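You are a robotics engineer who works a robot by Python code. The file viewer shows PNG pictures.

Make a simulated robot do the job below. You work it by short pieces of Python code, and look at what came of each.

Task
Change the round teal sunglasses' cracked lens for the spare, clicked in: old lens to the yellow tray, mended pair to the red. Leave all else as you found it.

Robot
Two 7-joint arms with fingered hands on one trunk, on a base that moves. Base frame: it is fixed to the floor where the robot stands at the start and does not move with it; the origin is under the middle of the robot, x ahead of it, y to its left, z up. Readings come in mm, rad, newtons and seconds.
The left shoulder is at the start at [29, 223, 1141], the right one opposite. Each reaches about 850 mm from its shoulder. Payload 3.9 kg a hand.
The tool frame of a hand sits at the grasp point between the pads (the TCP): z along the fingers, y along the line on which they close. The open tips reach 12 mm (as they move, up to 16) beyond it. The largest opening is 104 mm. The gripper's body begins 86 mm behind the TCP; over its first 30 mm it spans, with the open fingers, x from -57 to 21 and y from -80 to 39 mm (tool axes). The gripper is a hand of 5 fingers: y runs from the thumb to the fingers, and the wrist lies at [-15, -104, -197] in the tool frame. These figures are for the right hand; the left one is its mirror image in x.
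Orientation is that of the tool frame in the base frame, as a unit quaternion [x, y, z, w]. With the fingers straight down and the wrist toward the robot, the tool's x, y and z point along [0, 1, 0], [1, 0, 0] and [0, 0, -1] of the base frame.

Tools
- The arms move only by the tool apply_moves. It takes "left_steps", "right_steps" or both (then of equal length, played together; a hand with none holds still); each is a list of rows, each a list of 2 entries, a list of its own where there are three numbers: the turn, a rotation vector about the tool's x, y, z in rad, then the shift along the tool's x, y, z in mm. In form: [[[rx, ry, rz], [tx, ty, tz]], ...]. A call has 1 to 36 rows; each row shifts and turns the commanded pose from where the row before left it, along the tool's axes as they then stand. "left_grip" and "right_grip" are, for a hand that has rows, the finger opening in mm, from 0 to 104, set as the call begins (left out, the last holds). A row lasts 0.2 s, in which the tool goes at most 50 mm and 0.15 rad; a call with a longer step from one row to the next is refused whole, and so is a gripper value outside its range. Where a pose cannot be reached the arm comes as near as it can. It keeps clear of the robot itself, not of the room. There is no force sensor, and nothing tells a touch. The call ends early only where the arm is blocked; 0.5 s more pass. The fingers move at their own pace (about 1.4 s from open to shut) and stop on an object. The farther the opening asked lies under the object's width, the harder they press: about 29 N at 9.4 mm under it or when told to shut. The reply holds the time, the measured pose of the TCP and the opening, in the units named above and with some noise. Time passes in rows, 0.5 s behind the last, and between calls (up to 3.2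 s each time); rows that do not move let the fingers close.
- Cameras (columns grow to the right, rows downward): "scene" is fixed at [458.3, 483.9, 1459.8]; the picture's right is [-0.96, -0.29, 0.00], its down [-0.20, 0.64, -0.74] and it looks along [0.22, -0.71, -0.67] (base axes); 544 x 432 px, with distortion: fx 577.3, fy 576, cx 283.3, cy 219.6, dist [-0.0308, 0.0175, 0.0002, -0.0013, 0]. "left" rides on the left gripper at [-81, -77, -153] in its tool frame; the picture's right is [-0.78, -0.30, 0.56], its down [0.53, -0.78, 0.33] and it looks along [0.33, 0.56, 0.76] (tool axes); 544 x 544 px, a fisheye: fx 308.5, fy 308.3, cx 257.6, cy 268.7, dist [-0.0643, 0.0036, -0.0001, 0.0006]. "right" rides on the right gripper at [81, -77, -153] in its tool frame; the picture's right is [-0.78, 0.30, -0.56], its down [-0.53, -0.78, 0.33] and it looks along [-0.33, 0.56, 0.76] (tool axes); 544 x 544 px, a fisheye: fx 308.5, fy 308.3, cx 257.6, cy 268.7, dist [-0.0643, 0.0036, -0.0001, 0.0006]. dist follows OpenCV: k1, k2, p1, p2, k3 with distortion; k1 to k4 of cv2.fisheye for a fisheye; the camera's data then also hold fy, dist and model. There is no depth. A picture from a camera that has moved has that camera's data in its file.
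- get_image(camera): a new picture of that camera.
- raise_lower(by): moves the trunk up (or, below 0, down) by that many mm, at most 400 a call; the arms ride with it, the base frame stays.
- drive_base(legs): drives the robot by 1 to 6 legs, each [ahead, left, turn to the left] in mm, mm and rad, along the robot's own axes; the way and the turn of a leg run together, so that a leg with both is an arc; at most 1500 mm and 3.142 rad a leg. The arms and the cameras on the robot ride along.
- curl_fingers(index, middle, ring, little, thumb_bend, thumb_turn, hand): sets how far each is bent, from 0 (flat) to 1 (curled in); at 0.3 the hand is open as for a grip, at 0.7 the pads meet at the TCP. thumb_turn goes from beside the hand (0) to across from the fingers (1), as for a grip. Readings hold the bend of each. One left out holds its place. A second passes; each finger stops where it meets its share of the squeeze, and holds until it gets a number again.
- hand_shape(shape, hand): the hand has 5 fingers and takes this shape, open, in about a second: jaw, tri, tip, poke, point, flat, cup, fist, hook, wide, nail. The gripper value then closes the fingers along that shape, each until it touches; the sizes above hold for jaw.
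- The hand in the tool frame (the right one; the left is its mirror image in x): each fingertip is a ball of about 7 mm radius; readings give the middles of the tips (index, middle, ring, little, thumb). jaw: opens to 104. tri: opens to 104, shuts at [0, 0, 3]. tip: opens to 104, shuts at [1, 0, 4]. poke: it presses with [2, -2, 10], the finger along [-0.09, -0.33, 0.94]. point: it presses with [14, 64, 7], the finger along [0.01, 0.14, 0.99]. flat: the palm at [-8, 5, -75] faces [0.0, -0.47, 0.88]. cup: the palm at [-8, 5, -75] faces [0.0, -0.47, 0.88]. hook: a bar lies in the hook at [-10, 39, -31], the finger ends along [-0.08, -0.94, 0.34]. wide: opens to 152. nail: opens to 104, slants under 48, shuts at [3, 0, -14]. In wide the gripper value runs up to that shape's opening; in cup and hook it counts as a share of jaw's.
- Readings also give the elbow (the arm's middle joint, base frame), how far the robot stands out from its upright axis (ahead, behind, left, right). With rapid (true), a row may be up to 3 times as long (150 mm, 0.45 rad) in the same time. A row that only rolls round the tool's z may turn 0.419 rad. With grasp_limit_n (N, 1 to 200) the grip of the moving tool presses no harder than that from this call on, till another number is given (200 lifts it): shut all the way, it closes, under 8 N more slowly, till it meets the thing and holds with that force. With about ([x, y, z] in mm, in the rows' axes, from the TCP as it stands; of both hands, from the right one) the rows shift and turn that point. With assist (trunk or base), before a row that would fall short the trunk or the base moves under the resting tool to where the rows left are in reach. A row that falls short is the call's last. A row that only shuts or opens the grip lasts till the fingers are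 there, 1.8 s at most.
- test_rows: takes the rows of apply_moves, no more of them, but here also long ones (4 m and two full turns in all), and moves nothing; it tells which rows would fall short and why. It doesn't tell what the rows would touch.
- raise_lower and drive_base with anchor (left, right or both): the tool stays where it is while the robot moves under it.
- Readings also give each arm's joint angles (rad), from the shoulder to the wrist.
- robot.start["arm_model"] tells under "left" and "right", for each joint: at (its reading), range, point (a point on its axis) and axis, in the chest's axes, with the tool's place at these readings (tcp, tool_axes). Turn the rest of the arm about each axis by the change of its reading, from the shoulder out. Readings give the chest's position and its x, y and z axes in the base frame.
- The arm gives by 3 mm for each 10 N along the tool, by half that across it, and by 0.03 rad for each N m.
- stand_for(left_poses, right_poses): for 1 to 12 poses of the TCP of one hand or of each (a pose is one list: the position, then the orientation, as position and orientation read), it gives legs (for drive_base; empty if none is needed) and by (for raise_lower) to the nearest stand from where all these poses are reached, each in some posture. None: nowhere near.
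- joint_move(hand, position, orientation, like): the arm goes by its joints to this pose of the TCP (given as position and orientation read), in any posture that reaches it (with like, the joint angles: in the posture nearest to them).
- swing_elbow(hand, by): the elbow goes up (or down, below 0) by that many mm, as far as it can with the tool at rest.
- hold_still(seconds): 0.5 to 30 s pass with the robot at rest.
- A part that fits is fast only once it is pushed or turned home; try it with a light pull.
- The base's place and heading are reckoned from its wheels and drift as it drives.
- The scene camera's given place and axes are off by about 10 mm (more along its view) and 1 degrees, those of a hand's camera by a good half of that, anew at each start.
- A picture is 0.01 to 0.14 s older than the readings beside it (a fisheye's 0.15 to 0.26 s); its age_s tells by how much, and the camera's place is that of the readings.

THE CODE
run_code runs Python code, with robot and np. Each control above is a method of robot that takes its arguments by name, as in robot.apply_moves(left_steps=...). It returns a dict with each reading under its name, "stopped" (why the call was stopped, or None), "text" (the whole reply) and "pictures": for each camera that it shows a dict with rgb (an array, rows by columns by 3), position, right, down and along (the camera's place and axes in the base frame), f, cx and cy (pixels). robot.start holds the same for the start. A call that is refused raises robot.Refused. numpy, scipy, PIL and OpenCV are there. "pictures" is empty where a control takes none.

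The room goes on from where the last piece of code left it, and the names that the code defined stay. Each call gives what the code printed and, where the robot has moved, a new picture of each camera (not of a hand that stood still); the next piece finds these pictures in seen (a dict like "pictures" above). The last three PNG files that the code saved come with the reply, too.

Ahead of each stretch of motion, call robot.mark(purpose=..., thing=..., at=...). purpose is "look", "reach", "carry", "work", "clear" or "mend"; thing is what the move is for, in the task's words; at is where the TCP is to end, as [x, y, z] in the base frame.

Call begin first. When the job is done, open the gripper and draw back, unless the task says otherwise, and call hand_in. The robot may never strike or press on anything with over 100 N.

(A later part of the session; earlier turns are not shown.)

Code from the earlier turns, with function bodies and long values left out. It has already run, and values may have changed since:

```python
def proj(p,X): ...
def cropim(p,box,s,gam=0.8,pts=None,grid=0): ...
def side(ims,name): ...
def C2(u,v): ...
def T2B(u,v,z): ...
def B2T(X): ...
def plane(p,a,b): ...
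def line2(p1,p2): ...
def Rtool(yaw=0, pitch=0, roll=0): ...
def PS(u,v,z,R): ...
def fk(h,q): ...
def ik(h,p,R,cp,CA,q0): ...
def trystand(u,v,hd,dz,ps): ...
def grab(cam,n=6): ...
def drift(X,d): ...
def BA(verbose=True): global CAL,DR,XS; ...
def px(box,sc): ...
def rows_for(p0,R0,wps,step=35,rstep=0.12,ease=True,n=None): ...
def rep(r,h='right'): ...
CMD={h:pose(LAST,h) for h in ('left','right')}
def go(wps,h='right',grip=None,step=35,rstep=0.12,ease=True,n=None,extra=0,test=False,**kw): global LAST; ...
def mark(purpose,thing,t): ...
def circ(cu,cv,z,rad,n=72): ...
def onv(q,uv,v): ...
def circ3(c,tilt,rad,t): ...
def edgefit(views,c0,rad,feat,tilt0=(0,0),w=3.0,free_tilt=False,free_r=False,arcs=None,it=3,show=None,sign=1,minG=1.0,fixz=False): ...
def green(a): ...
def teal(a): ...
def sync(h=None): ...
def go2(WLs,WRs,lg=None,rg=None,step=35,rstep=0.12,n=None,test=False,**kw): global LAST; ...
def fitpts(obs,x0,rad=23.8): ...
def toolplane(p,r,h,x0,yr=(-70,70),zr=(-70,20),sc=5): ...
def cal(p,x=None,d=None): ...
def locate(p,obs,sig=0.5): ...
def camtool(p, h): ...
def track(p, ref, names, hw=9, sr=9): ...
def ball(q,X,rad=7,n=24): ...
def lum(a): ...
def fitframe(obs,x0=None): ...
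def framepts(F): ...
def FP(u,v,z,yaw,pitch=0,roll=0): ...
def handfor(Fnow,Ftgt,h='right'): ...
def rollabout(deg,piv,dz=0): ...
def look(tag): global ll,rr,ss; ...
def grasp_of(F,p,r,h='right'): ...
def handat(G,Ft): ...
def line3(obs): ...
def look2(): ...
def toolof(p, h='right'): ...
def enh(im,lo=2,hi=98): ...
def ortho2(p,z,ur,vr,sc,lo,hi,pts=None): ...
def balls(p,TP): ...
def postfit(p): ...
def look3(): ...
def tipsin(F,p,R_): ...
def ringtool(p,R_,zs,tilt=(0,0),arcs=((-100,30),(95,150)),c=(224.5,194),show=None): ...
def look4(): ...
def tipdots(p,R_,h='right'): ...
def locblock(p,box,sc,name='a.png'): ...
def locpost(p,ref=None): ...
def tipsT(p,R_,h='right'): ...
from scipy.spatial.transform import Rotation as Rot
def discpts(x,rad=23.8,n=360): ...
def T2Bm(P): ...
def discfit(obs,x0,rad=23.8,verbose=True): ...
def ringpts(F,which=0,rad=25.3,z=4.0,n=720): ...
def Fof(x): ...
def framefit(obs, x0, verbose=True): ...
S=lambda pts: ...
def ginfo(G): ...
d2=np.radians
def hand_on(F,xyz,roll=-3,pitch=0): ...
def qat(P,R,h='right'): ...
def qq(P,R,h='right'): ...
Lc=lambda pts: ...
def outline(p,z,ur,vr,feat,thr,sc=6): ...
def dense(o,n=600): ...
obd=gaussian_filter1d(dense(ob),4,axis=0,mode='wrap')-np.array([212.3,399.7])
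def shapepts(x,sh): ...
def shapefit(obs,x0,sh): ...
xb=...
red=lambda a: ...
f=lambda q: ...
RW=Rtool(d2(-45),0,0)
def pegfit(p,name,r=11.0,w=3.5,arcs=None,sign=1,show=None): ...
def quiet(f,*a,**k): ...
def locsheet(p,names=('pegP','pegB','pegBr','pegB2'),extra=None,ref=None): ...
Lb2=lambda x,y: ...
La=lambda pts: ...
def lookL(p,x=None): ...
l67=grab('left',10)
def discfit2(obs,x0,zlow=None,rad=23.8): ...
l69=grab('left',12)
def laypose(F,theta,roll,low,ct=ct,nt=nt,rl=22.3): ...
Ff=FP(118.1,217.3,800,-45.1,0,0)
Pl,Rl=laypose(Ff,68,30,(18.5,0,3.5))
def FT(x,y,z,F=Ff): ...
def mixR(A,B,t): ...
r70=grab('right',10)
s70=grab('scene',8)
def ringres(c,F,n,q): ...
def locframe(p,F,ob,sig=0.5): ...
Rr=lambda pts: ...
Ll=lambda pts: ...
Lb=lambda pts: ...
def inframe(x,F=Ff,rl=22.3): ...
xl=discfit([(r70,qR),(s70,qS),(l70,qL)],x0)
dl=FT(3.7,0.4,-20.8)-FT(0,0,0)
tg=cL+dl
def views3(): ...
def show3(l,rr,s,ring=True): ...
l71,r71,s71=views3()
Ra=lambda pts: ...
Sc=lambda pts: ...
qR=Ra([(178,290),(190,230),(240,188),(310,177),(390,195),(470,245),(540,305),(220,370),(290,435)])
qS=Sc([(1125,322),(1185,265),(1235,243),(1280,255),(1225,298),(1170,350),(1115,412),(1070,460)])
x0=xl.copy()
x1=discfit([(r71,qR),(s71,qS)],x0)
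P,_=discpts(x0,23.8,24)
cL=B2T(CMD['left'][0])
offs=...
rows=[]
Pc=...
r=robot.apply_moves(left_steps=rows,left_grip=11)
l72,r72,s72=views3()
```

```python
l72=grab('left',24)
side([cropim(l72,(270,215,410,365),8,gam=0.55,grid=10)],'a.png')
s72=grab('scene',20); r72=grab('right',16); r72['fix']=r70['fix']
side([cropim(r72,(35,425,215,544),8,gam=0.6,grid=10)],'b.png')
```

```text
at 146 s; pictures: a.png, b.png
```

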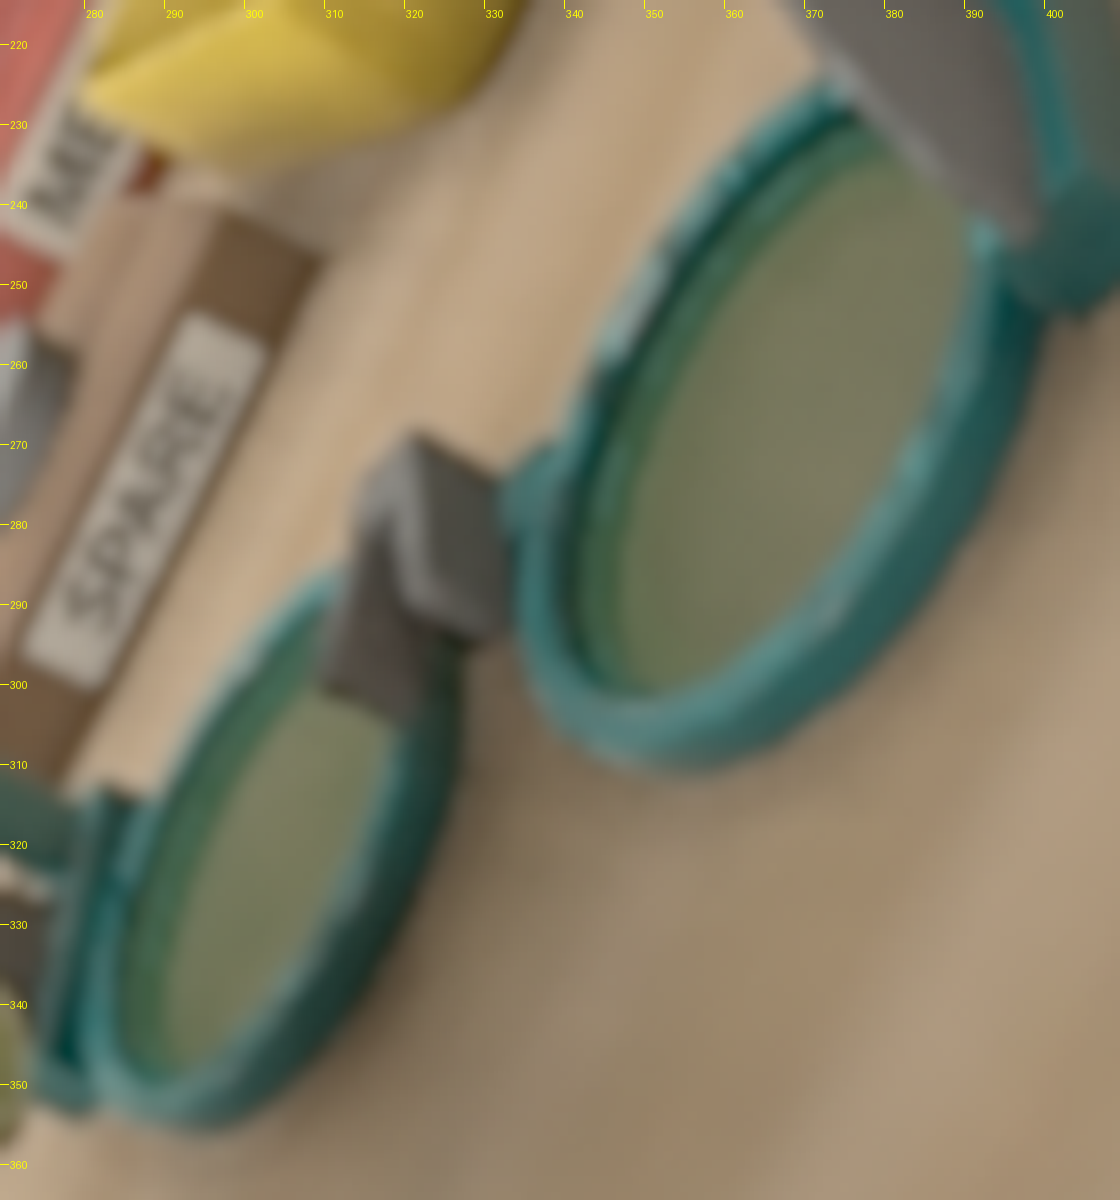

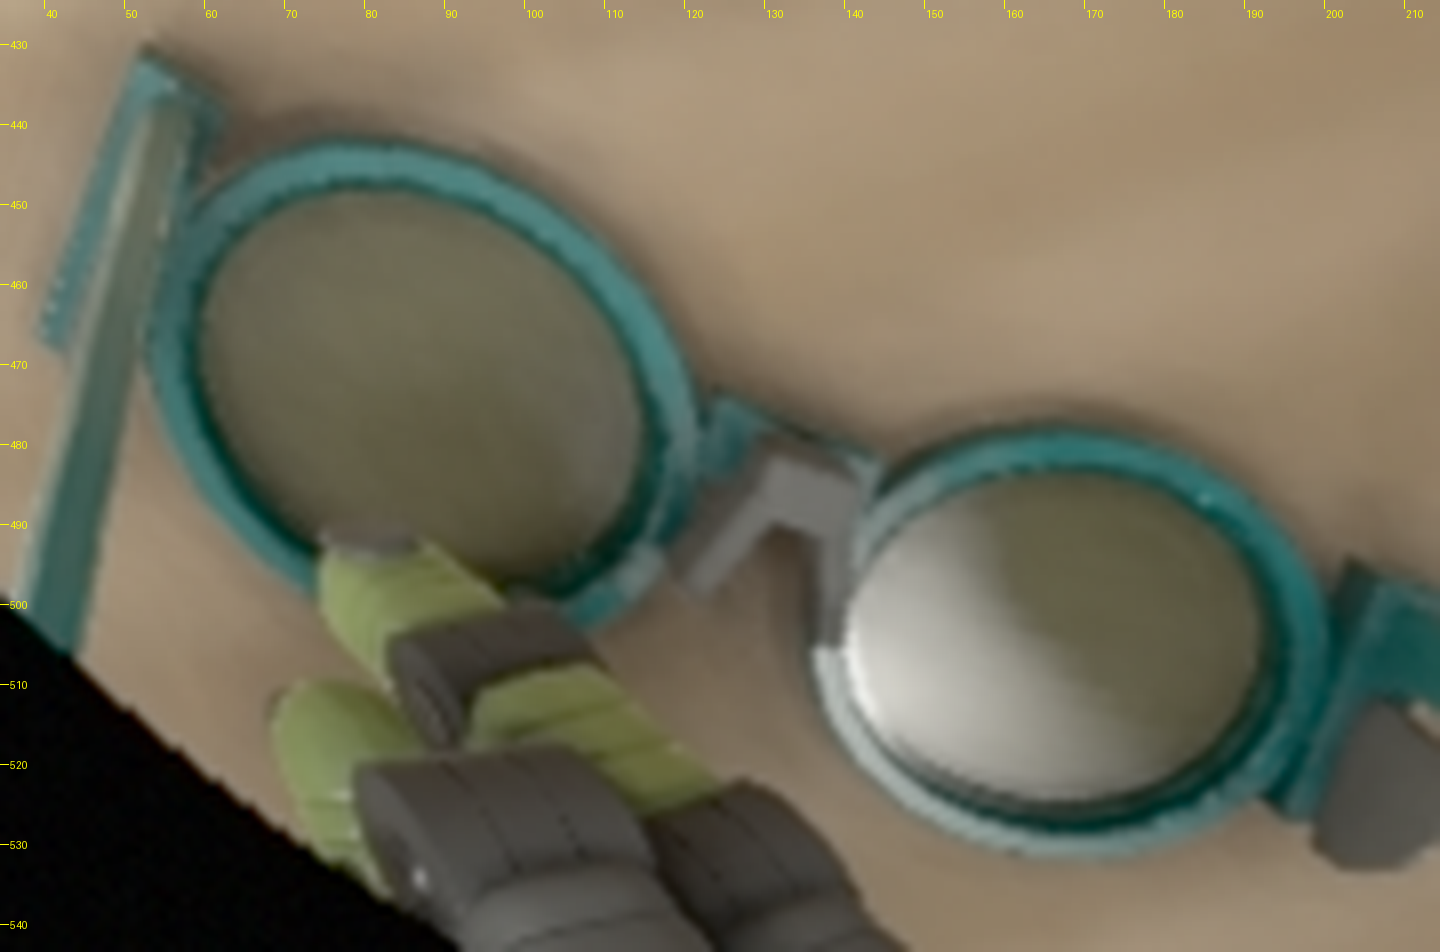

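```python
side([cropim(l69,(280,280,370,390),8,gam=1,grid=10,pts=proj(cal(l69),T2Bm(shapepts(xb,obd)[::25]))),cropim(s72,(55,400,125,432),12,gam=1,grid=10)],'a.png')
side([cropim(l67,(250,270,350,380),8,gam=1,grid=10)],'b.png')
```

```text
at 146 s; pictures: a.png, b.png
```

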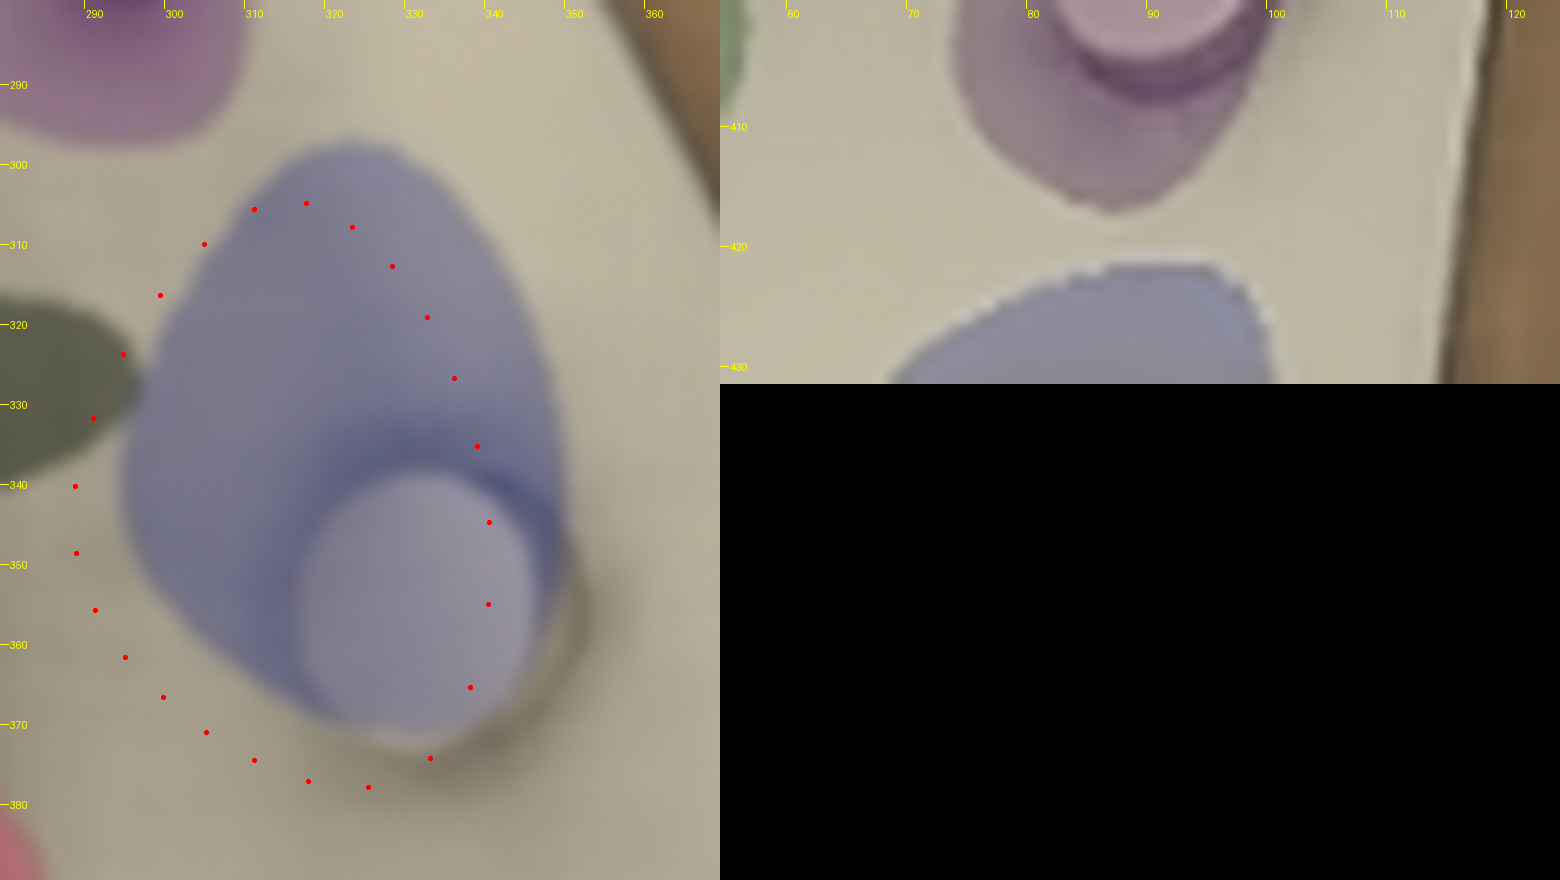

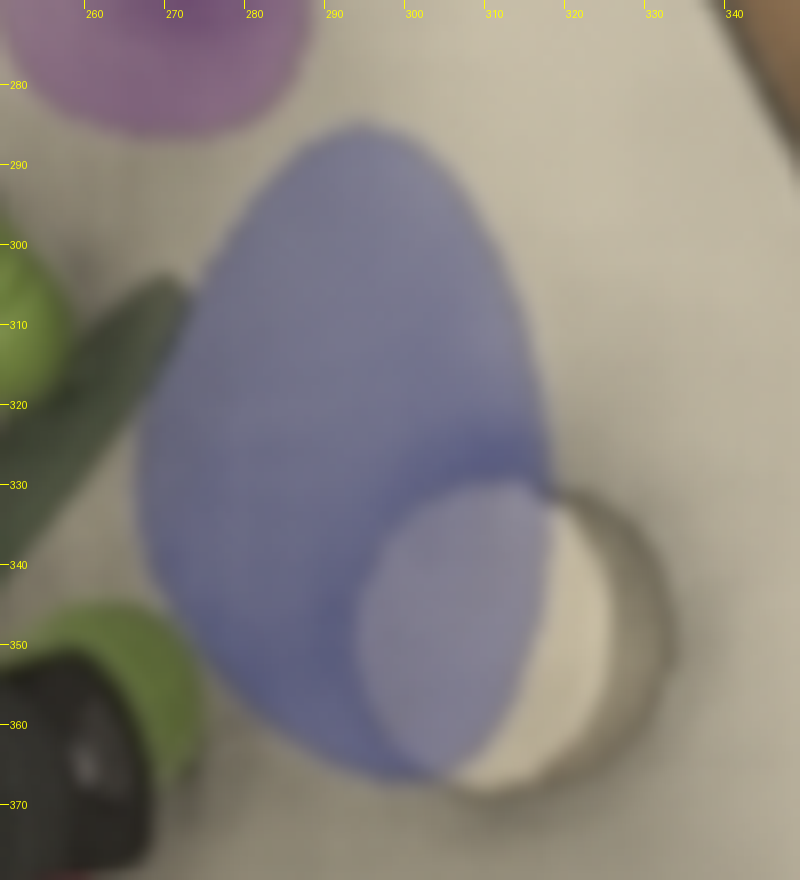

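```python
b69=np.array([(x/8+280-.5,y/8+280-.5) for x,y in [(350,139),(410,155),(480,230),(540,360),(568,480),(555,600),(510,700),(430,738),(330,718),(220,650),(145,570),(120,470),(150,350),(210,245),(280,165)]])
bs=np.array([((x-720)/12+55-.5,y/12+400-.5) for x,y in [(900,368),(980,315),(1080,275),(1180,263),(1240,283),(1272,350)]])
xb=shapefit([(l69,b69),(s72,bs)],xb,obd)
Rb=Rot.from_rotvec(xb[3:6]); print(np.degrees(Rb.as_euler('ZYX')).round(1))
RP=Rtool(d2(-45),0,d2(2)); RB=Rtool(d2(-90),d2(-12),d2(12))
print(qq((212,385,835),RB,'left'))
```

```text
c [208.6 385.4 817.2] rv [13.5  3.3  2.9] tot 14.2 low [214.2 360.5 810.9] high [202.8 411.8 823.9] rms 0.58
[ 3.3  2.9 13.6]
(array([ 0.81,  0.49, -0.93,  1.72,  0.93, -1.41, -0.32]), 0.053, array([104., 726., 967.]))
at 146 s; pictures: none, as the robot has not moved
```

```python
wl=[(FT(-52,2,56),Rl),(FT(-55,55,70),mixR(Rl,RB,0.2)),((185,375,868),mixR(Rl,RB,0.85)),((209,412,850),RB)]
go(wl,h='left',test=True,n=12)
wr=[(FT(85,-22,72),RW),(FT(22,-5,52),RP),(FT(0,0,30),RP)]
mark('clear','spare lens',(209,412,850))
r=go(wl,h='left',n=12,grip=30)
go(wr,test=True,n=8)
mark('reach','spare lens',FT(0,0,30))
r=go(wr,n=8,grip=0,grasp_limit_n=25)
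l73=grab('left',10); r73=grab('right',10); s73=grab('scene',8)
side([cropim(r73,(180,250,380,420),5,gam=0.6,grid=10,pts=proj(cal(r73),ringpts(Ff,0,n=24))),cropim(l73,(215,220,375,400),5,gam=0.8,grid=10)],'a.png')
```

```text
[[ 98. 234. 838.]
 [ 84. 249. 851.]
 [ 88. 263. 860.]
 [105. 282. 868.]
 [122. 300. 870.]
 [135. 314. 870.]
 [146. 326. 870.]
 [156. 338. 869.]
 [166. 350. 869.]
 [176. 363. 868.]
 [187. 378. 868.]
 [199. 396. 859.]
 [209. 412. 850.]]
every row is in reach
left fingertips at the last pose, as now bent (base frame): [[771.0, 275.0, 846.0], [768.0, 279.0, 900.0], [781.0, 286.0, 912.0], [790.0, 289.0, 921.0], [761.0, 299.0, 853.0]]
stopped None | t 148.6 left T [208.72 412.1  852.8 ] yaw -90.0 z [0.211, 0.207, -0.955] open 29.6 elbow [ 129.  766. 1016.] q [1.126, 0.653, -1.134, 1.831, 1.08, -1.309, -0.201]
  tips [[0.0, 22.1, 4.7], [9.9, -2.6, -47.2], [25.6, -6.5, -56.1], [35.6, -7.9, -61.5], [-0.2, -22.7, 2.6]] bend [0.58, 0.93, 0.95, 0.96, 0.58, 1.0]
  err [-0.28  0.1   2.8 ] rot [ 0.28 -0.07 -0.01]
[[191.  80. 888.]
 [185.  93. 885.]
 [177. 111. 881.]
 [167. 132. 875.]
 [156. 155. 868.]
 [143. 177. 862.]
 [131. 196. 853.]
 [123. 209. 842.]
 [118. 217. 830.]]
every row is in reach
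right fingertips at the last pose, as now bent (base frame): [[789.0, 69.0, 828.0], [782.0, 53.0, 827.0], [743.0, 49.0, 885.0], [738.0, 39.0, 892.0], [732.0, 82.0, 828.0]]
stopped None | t 150.7 right T [117.01 218.69 831.6 ] yaw -45.1 z [0.019, 0.016, -1.0] open 0.1 elbow [-204.  158.  876.] q [0.597, 0.215, -0.688, 1.953, -0.051, -1.88, 1.014]
  tips [[10.2, 0.8, 2.5], [-9.5, 1.0, 3.0], [-25.0, -6.5, -58.7], [-36.0, -7.4, -64.8], [0.3, 1.0, 0.9]] bend [0.71, 0.72, 0.97, 0.99, 0.7, 1.0]
  err [-1.09  1.39  1.6 ] rot [-0.58  0.09 -0.06]
at 151 s; pictures: scene, right, left, a.png
```

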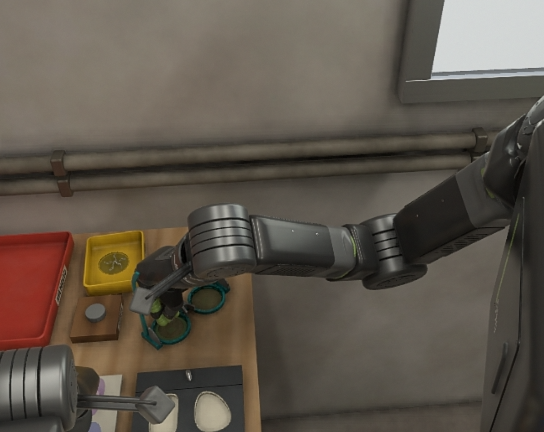

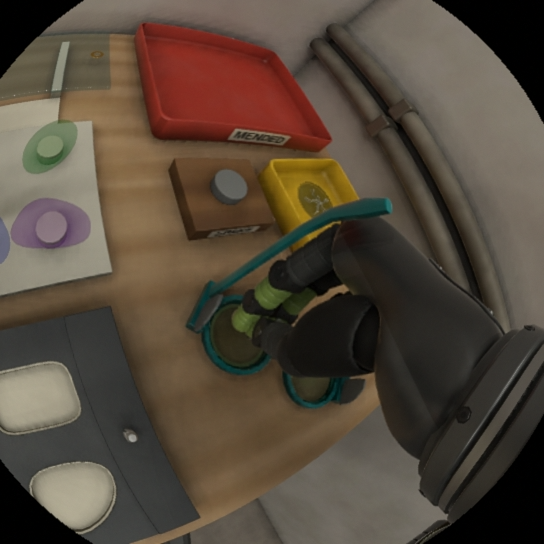

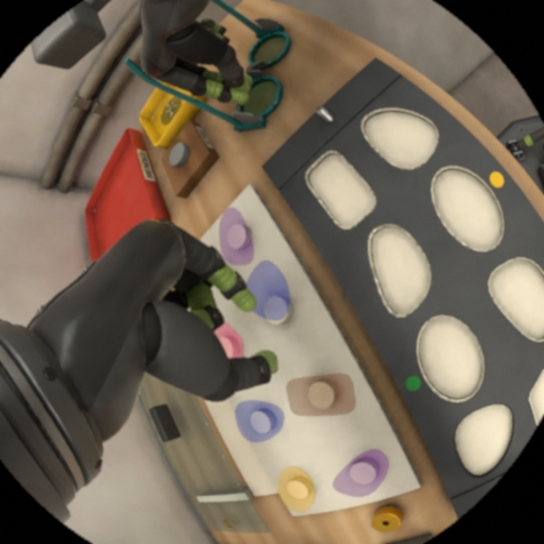

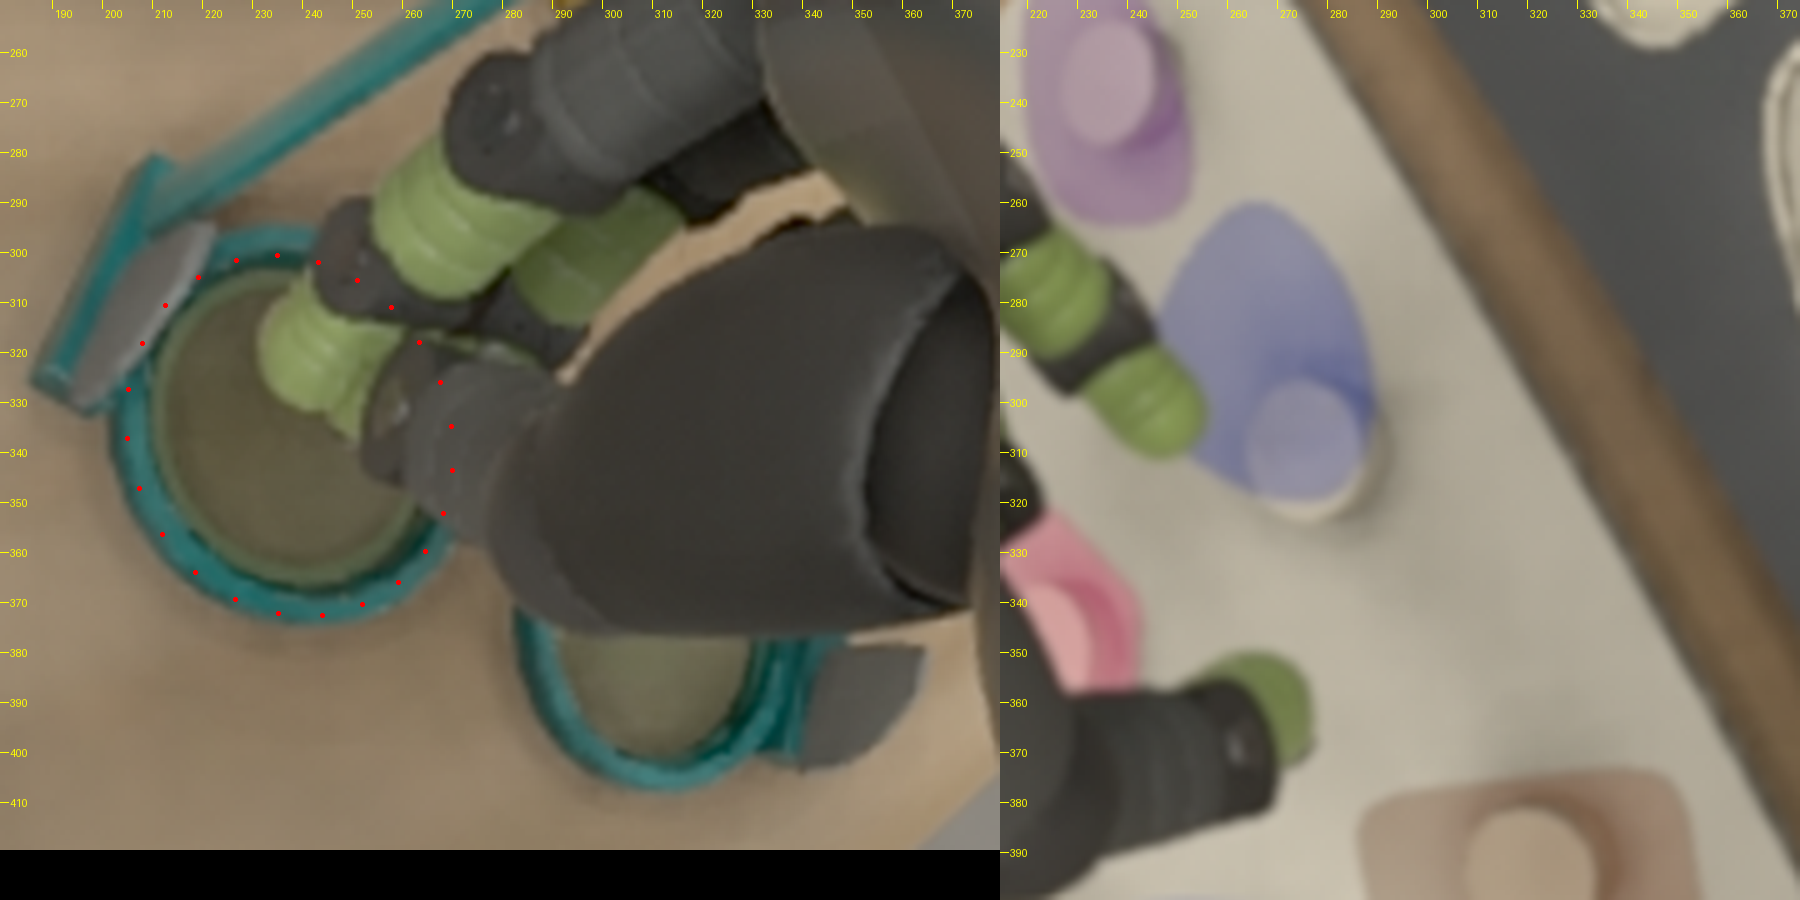

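```python
mark('work','spare lens',FT(2,0,8))
r=go([(FT(2.2,-0.3,17.5),RP)],n=2,ease=False)
r73b=grab('right',8)
r=go([(FT(2.2,-0.3,7.5),RP)],n=4,ease=False,extra=1)
r74=grab('right',8); l74=grab('left',10)
side([cropim(r73b,(190,270,310,390),7,gam=0.55,grid=10),cropim(r74,(190,270,310,390),7,gam=0.55,grid=10)],'a.png')
side([cropim(l73,(225,15,305,140),7,gam=0.55,grid=10),cropim(l74,(225,15,305,140),7,gam=0.55,grid=10)],'b.png')
```

```text
stopped None | t 151.9 right T [118.48 215.01 819.4 ] yaw -45.1 z [0.017, 0.018, -1.0] open 0.1 elbow [-209.  161.  868.] q [0.579, 0.222, -0.691, 1.93, -0.058, -1.841, 1.021]
  tips [[7.7, 1.2, 2.1], [-9.3, -6.7, -1.8], [-25.1, -5.2, -65.5], [-36.1, -4.5, -70.1], [-1.1, 8.8, -1.7]] bend [0.71, 0.75, 1.0, 1.0, 0.72, 1.0]
  err [-0.96 -0.52  1.9 ] rot [-0.55  0.24 -0.06]
stopped None | t 153.4 right T [120.24 214.8  811.9 ] yaw -45.1 z [0.027, 0.019, -0.999] open 0.1 elbow [-211.  158.  866.] q [0.564, 0.225, -0.693, 1.922, -0.065, -1.813, 1.028]
  tips [[4.9, -6.9, -1.2], [-10.0, -9.8, -4.3], [-26.8, -3.7, -65.1], [-36.1, -4.5, -70.1], [-0.2, 19.9, -8.4]] bend [0.74, 0.76, 1.0, 1.0, 0.76, 1.0]
  err [ 0.8  -0.73  4.4 ] rot [-0.23 -0.23 -0.13]
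at 153 s; pictures: scene, right, a.png, b.png
```

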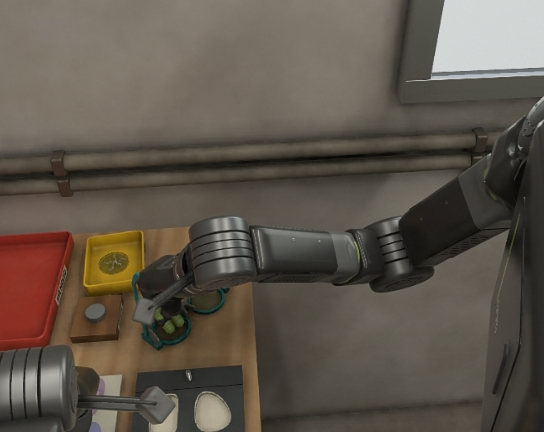

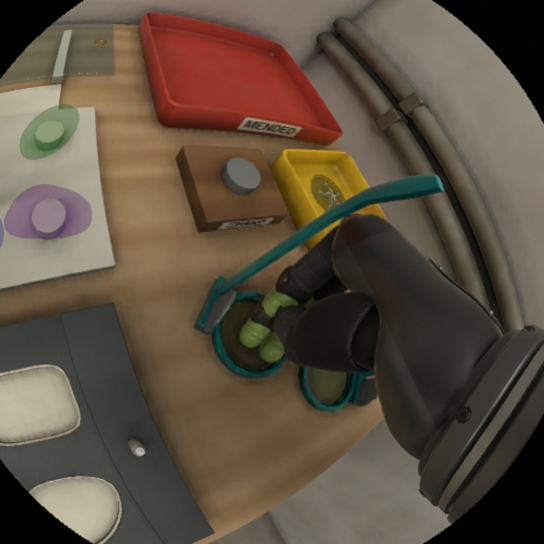

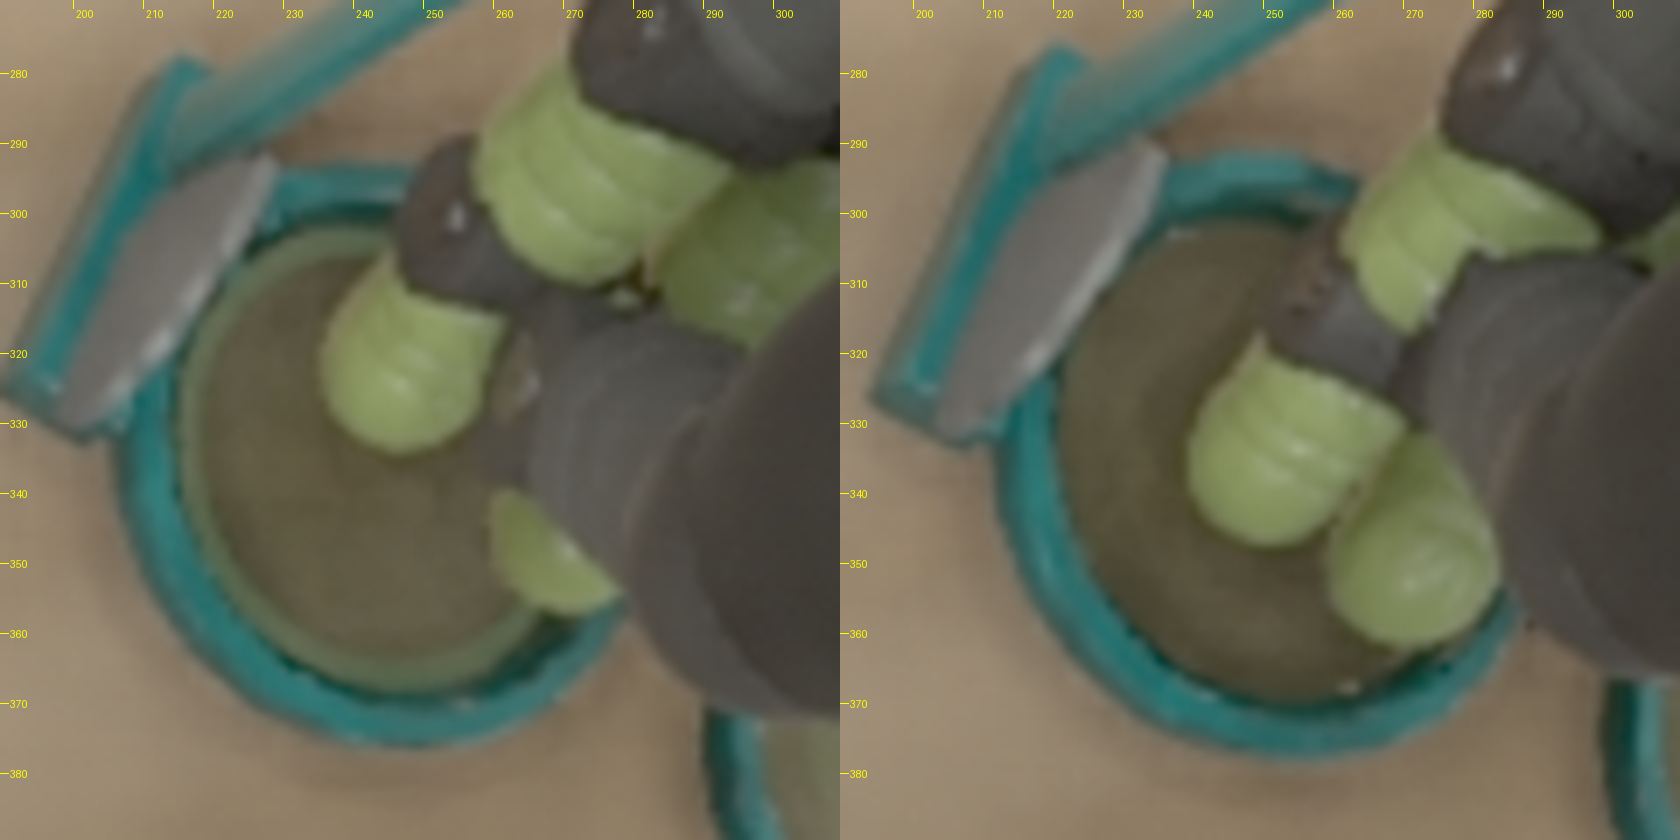

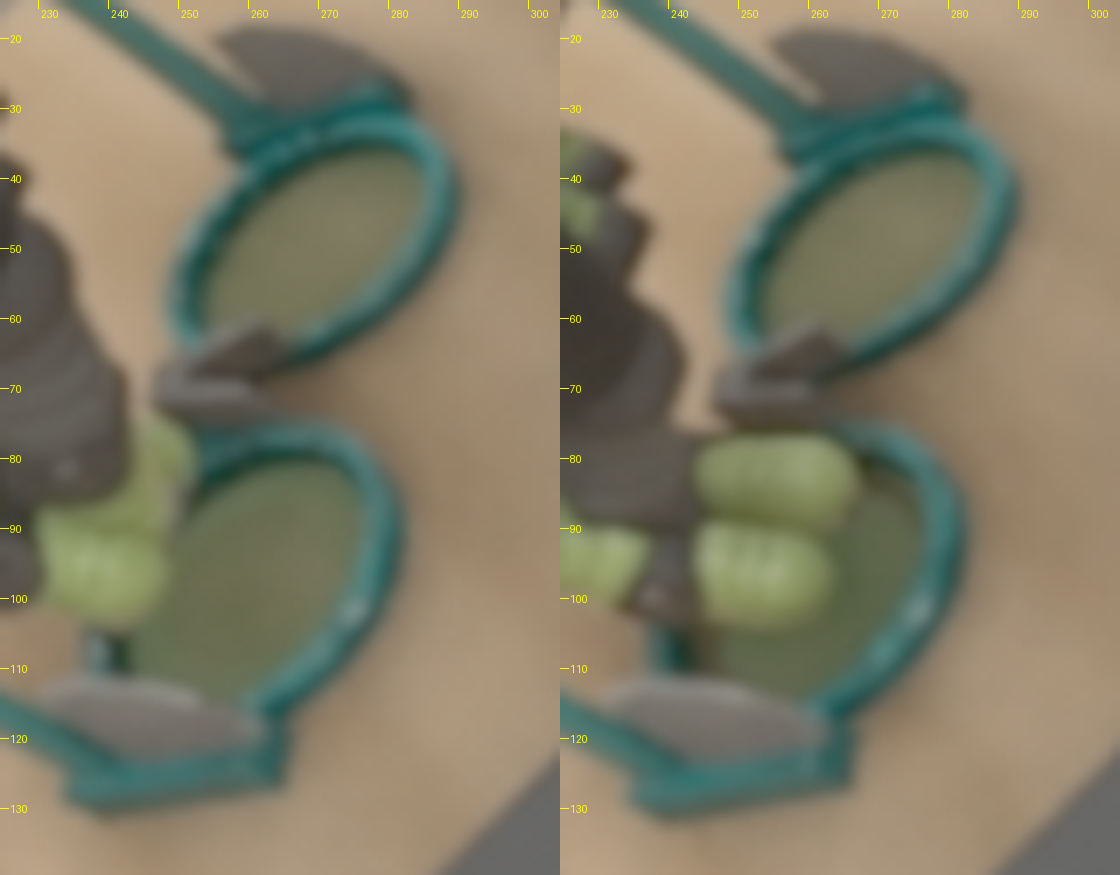

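```python
mark('mend','spare lens',FT(1.5,0,24))
r=go([(FT(1.5,-0.3,24),RP)],n=3,grip=11,extra=2)
r75=grab('right',10); l75=grab('left',12)
side([cropim(r73,(190,270,350,410),5.5,gam=0.55,grid=10),cropim(r75,(190,270,350,410),5.5,gam=0.55,grid=10)],'a.png')
side([cropim(l73,(225,15,305,140),7,gam=0.55,grid=10),cropim(l75,(225,15,305,140),7,gam=0.55,grid=10)],'b.png')
```

```text
stopped None | t 154.7 right T [119.09 216.93 825.1 ] yaw -45.1 z [0.021, 0.02, -1.0] open 4.6 elbow [-204.  160.  869.] q [0.583, 0.216, -0.684, 1.944, -0.059, -1.857, 1.014]
  tips [[6.3, -2.5, -2.8], [-9.3, -3.9, -3.9], [-24.9, -7.4, -54.6], [-35.1, -8.0, -62.2], [0.9, 15.4, -7.9]] bend [0.74, 0.75, 0.95, 0.96, 0.82, 1.0]
  err [0.14 0.9  1.1 ] rot [-0.33  0.12 -0.06]
at 165 s; pictures: scene, right, a.png, b.png
```

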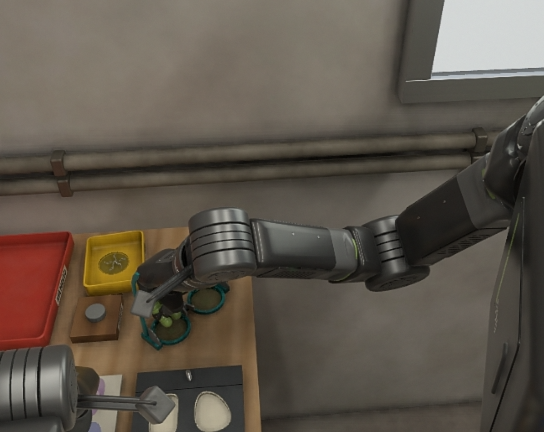

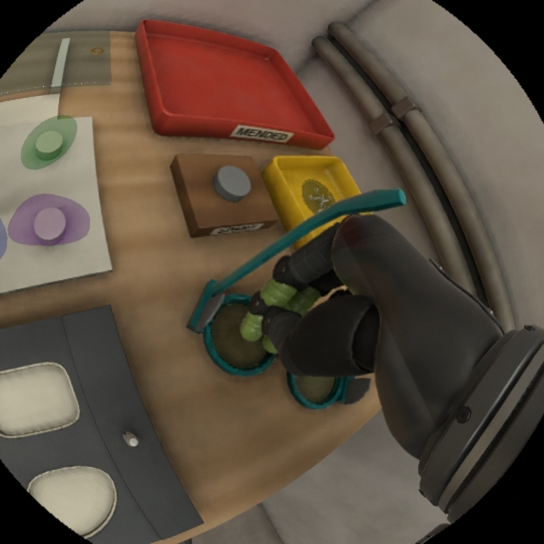

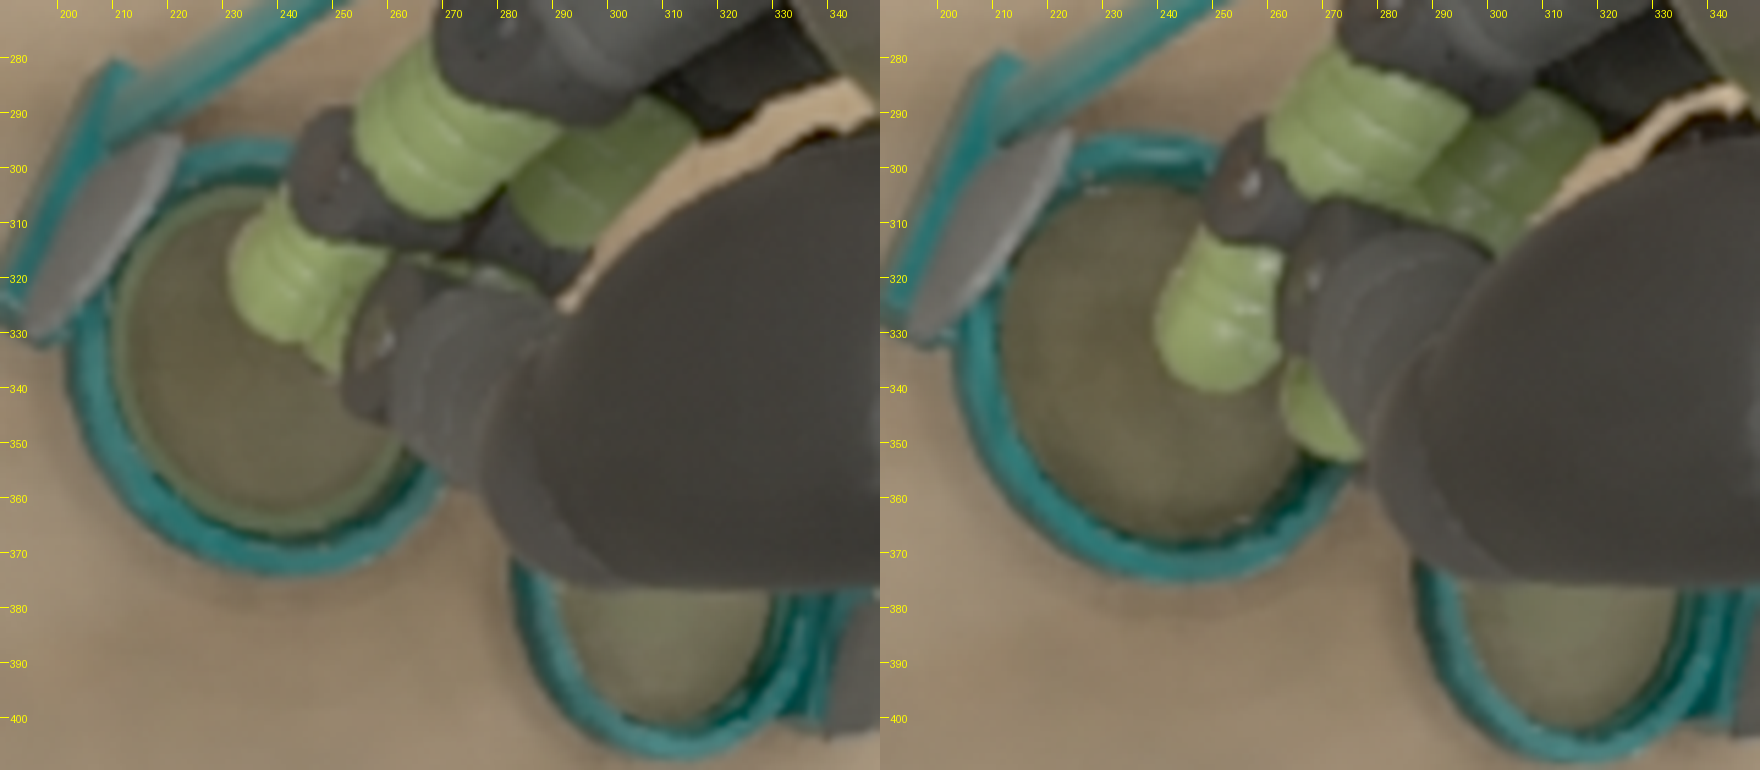

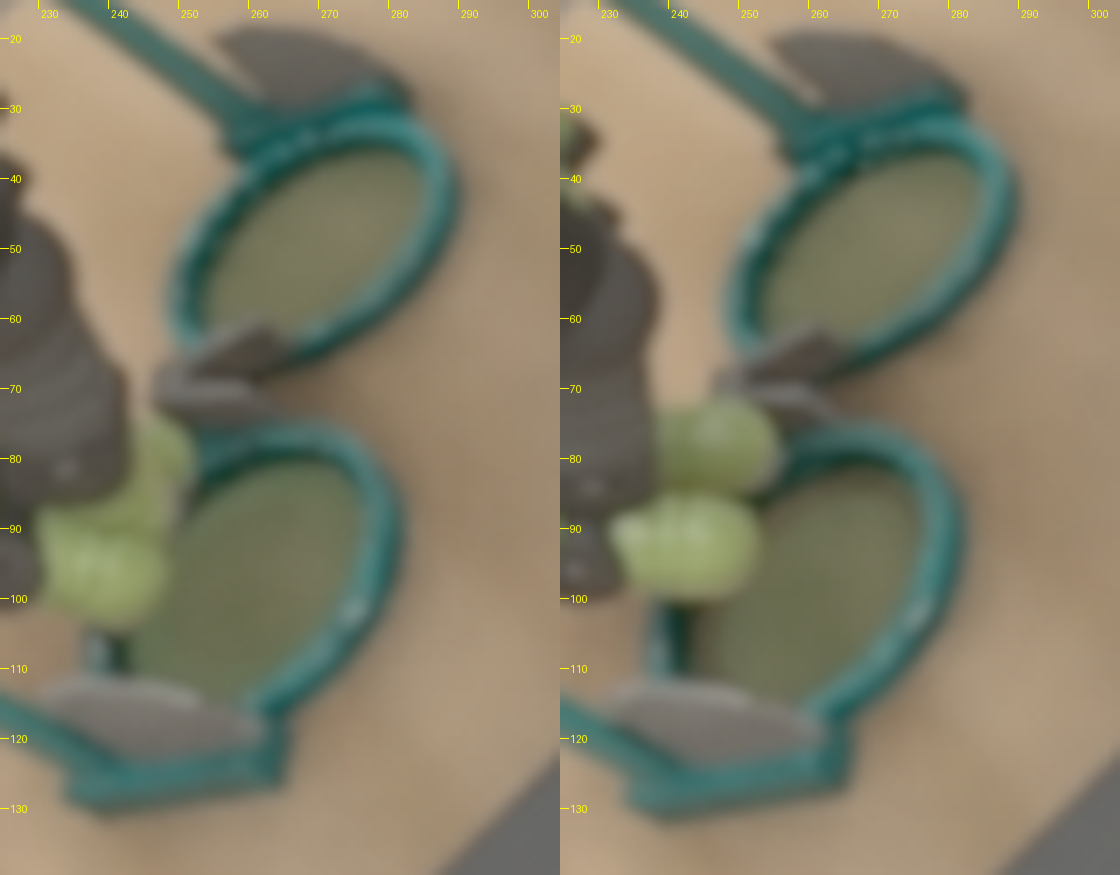

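```python
r=go([(FT(1.5,-0.3,27),RP)],n=1,ease=False,grip=45,extra=3)
```

```text
stopped None | t 168.6 right T [117.68 215.68 829.7 ] yaw -45.1 z [0.021, 0.018, -1.0] open 41.6 elbow [-202.  157.  874.] q [0.597, 0.227, -0.693, 1.95, -0.042, -1.868, 1.025]
  tips [[9.6, 28.6, 3.9], [-9.1, 28.9, 4.7], [-24.9, -7.4, -54.6], [-35.1, -8.0, -62.2], [-0.1, -30.7, 3.0]] bend [0.53, 0.53, 0.95, 0.96, 0.54, 1.0]
  err [-1.26 -0.34  2.7 ] rot [-0.42  0.05 -0.06]
at 169 s; pictures: scene, right
```

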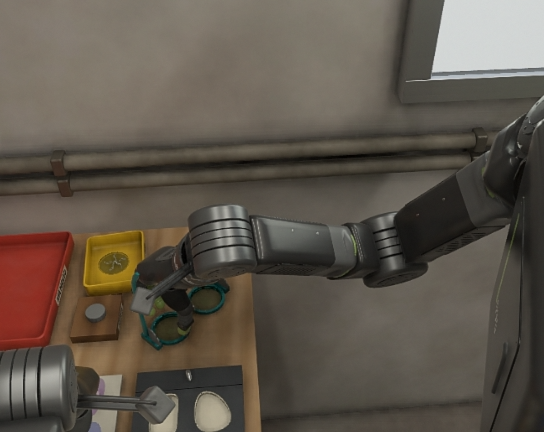

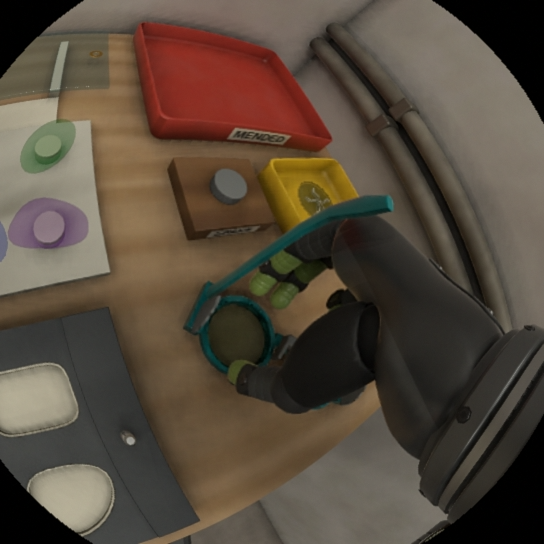

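```python
r76=grab('right',12); l76=grab('left',12)
mark('work','spare lens',FT(1.8,0,8))
r=go([(FT(1.8,-0.3,25),RP),(FT(1.8,-0.3,18),RP)],n=4,ease=False,grip=9)
r=go([(FT(1.8,-0.3,7.0),RP)],n=4,ease=False,extra=1)
r77=grab('right',8); l77=grab('left',10)
side([cropim(r76,(185,270,305,390),7,gam=0.55,grid=10),cropim(r77,(190,270,310,390),7,gam=0.55,grid=10)],'a.png')
```

```text
stopped None | t 169.8 right T [119.26 215.55 818.4 ] yaw -45.1 z [0.021, 0.02, -1.0] open 9.0 elbow [-207.  158.  868.] q [0.581, 0.229, -0.698, 1.932, -0.051, -1.838, 1.031]
  tips [[7.4, 10.0, 3.0], [-8.6, 9.3, 3.2], [-25.2, -7.3, -57.1], [-36.2, -8.8, -63.6], [-0.3, -7.4, 1.9]] bend [0.69, 0.69, 0.96, 0.97, 0.66, 1.0]
  err [ 0.1  -0.26  0.4 ] rot [-0.33  0.12 -0.06]
stopped None | t 171.4 right T [117.81 217.26 816.1 ] yaw -44.9 z [0.028, 0.022, -0.999] open 10.7 elbow [-211.  159.  867.] q [0.571, 0.229, -0.7, 1.927, -0.056, -1.822, 1.037]
  tips [[7.4, 9.4, 2.5], [-8.9, 9.0, 2.0], [-25.2, -7.6, -58.1], [-35.3, -8.1, -64.0], [0.3, -7.9, 0.8]] bend [0.7, 0.7, 0.97, 0.98, 0.66, 1.0]
  err [-1.34  1.44  9.1 ] rot [-0.07 -0.26  0.1 ]
at 171 s; pictures: scene, right, a.png
```

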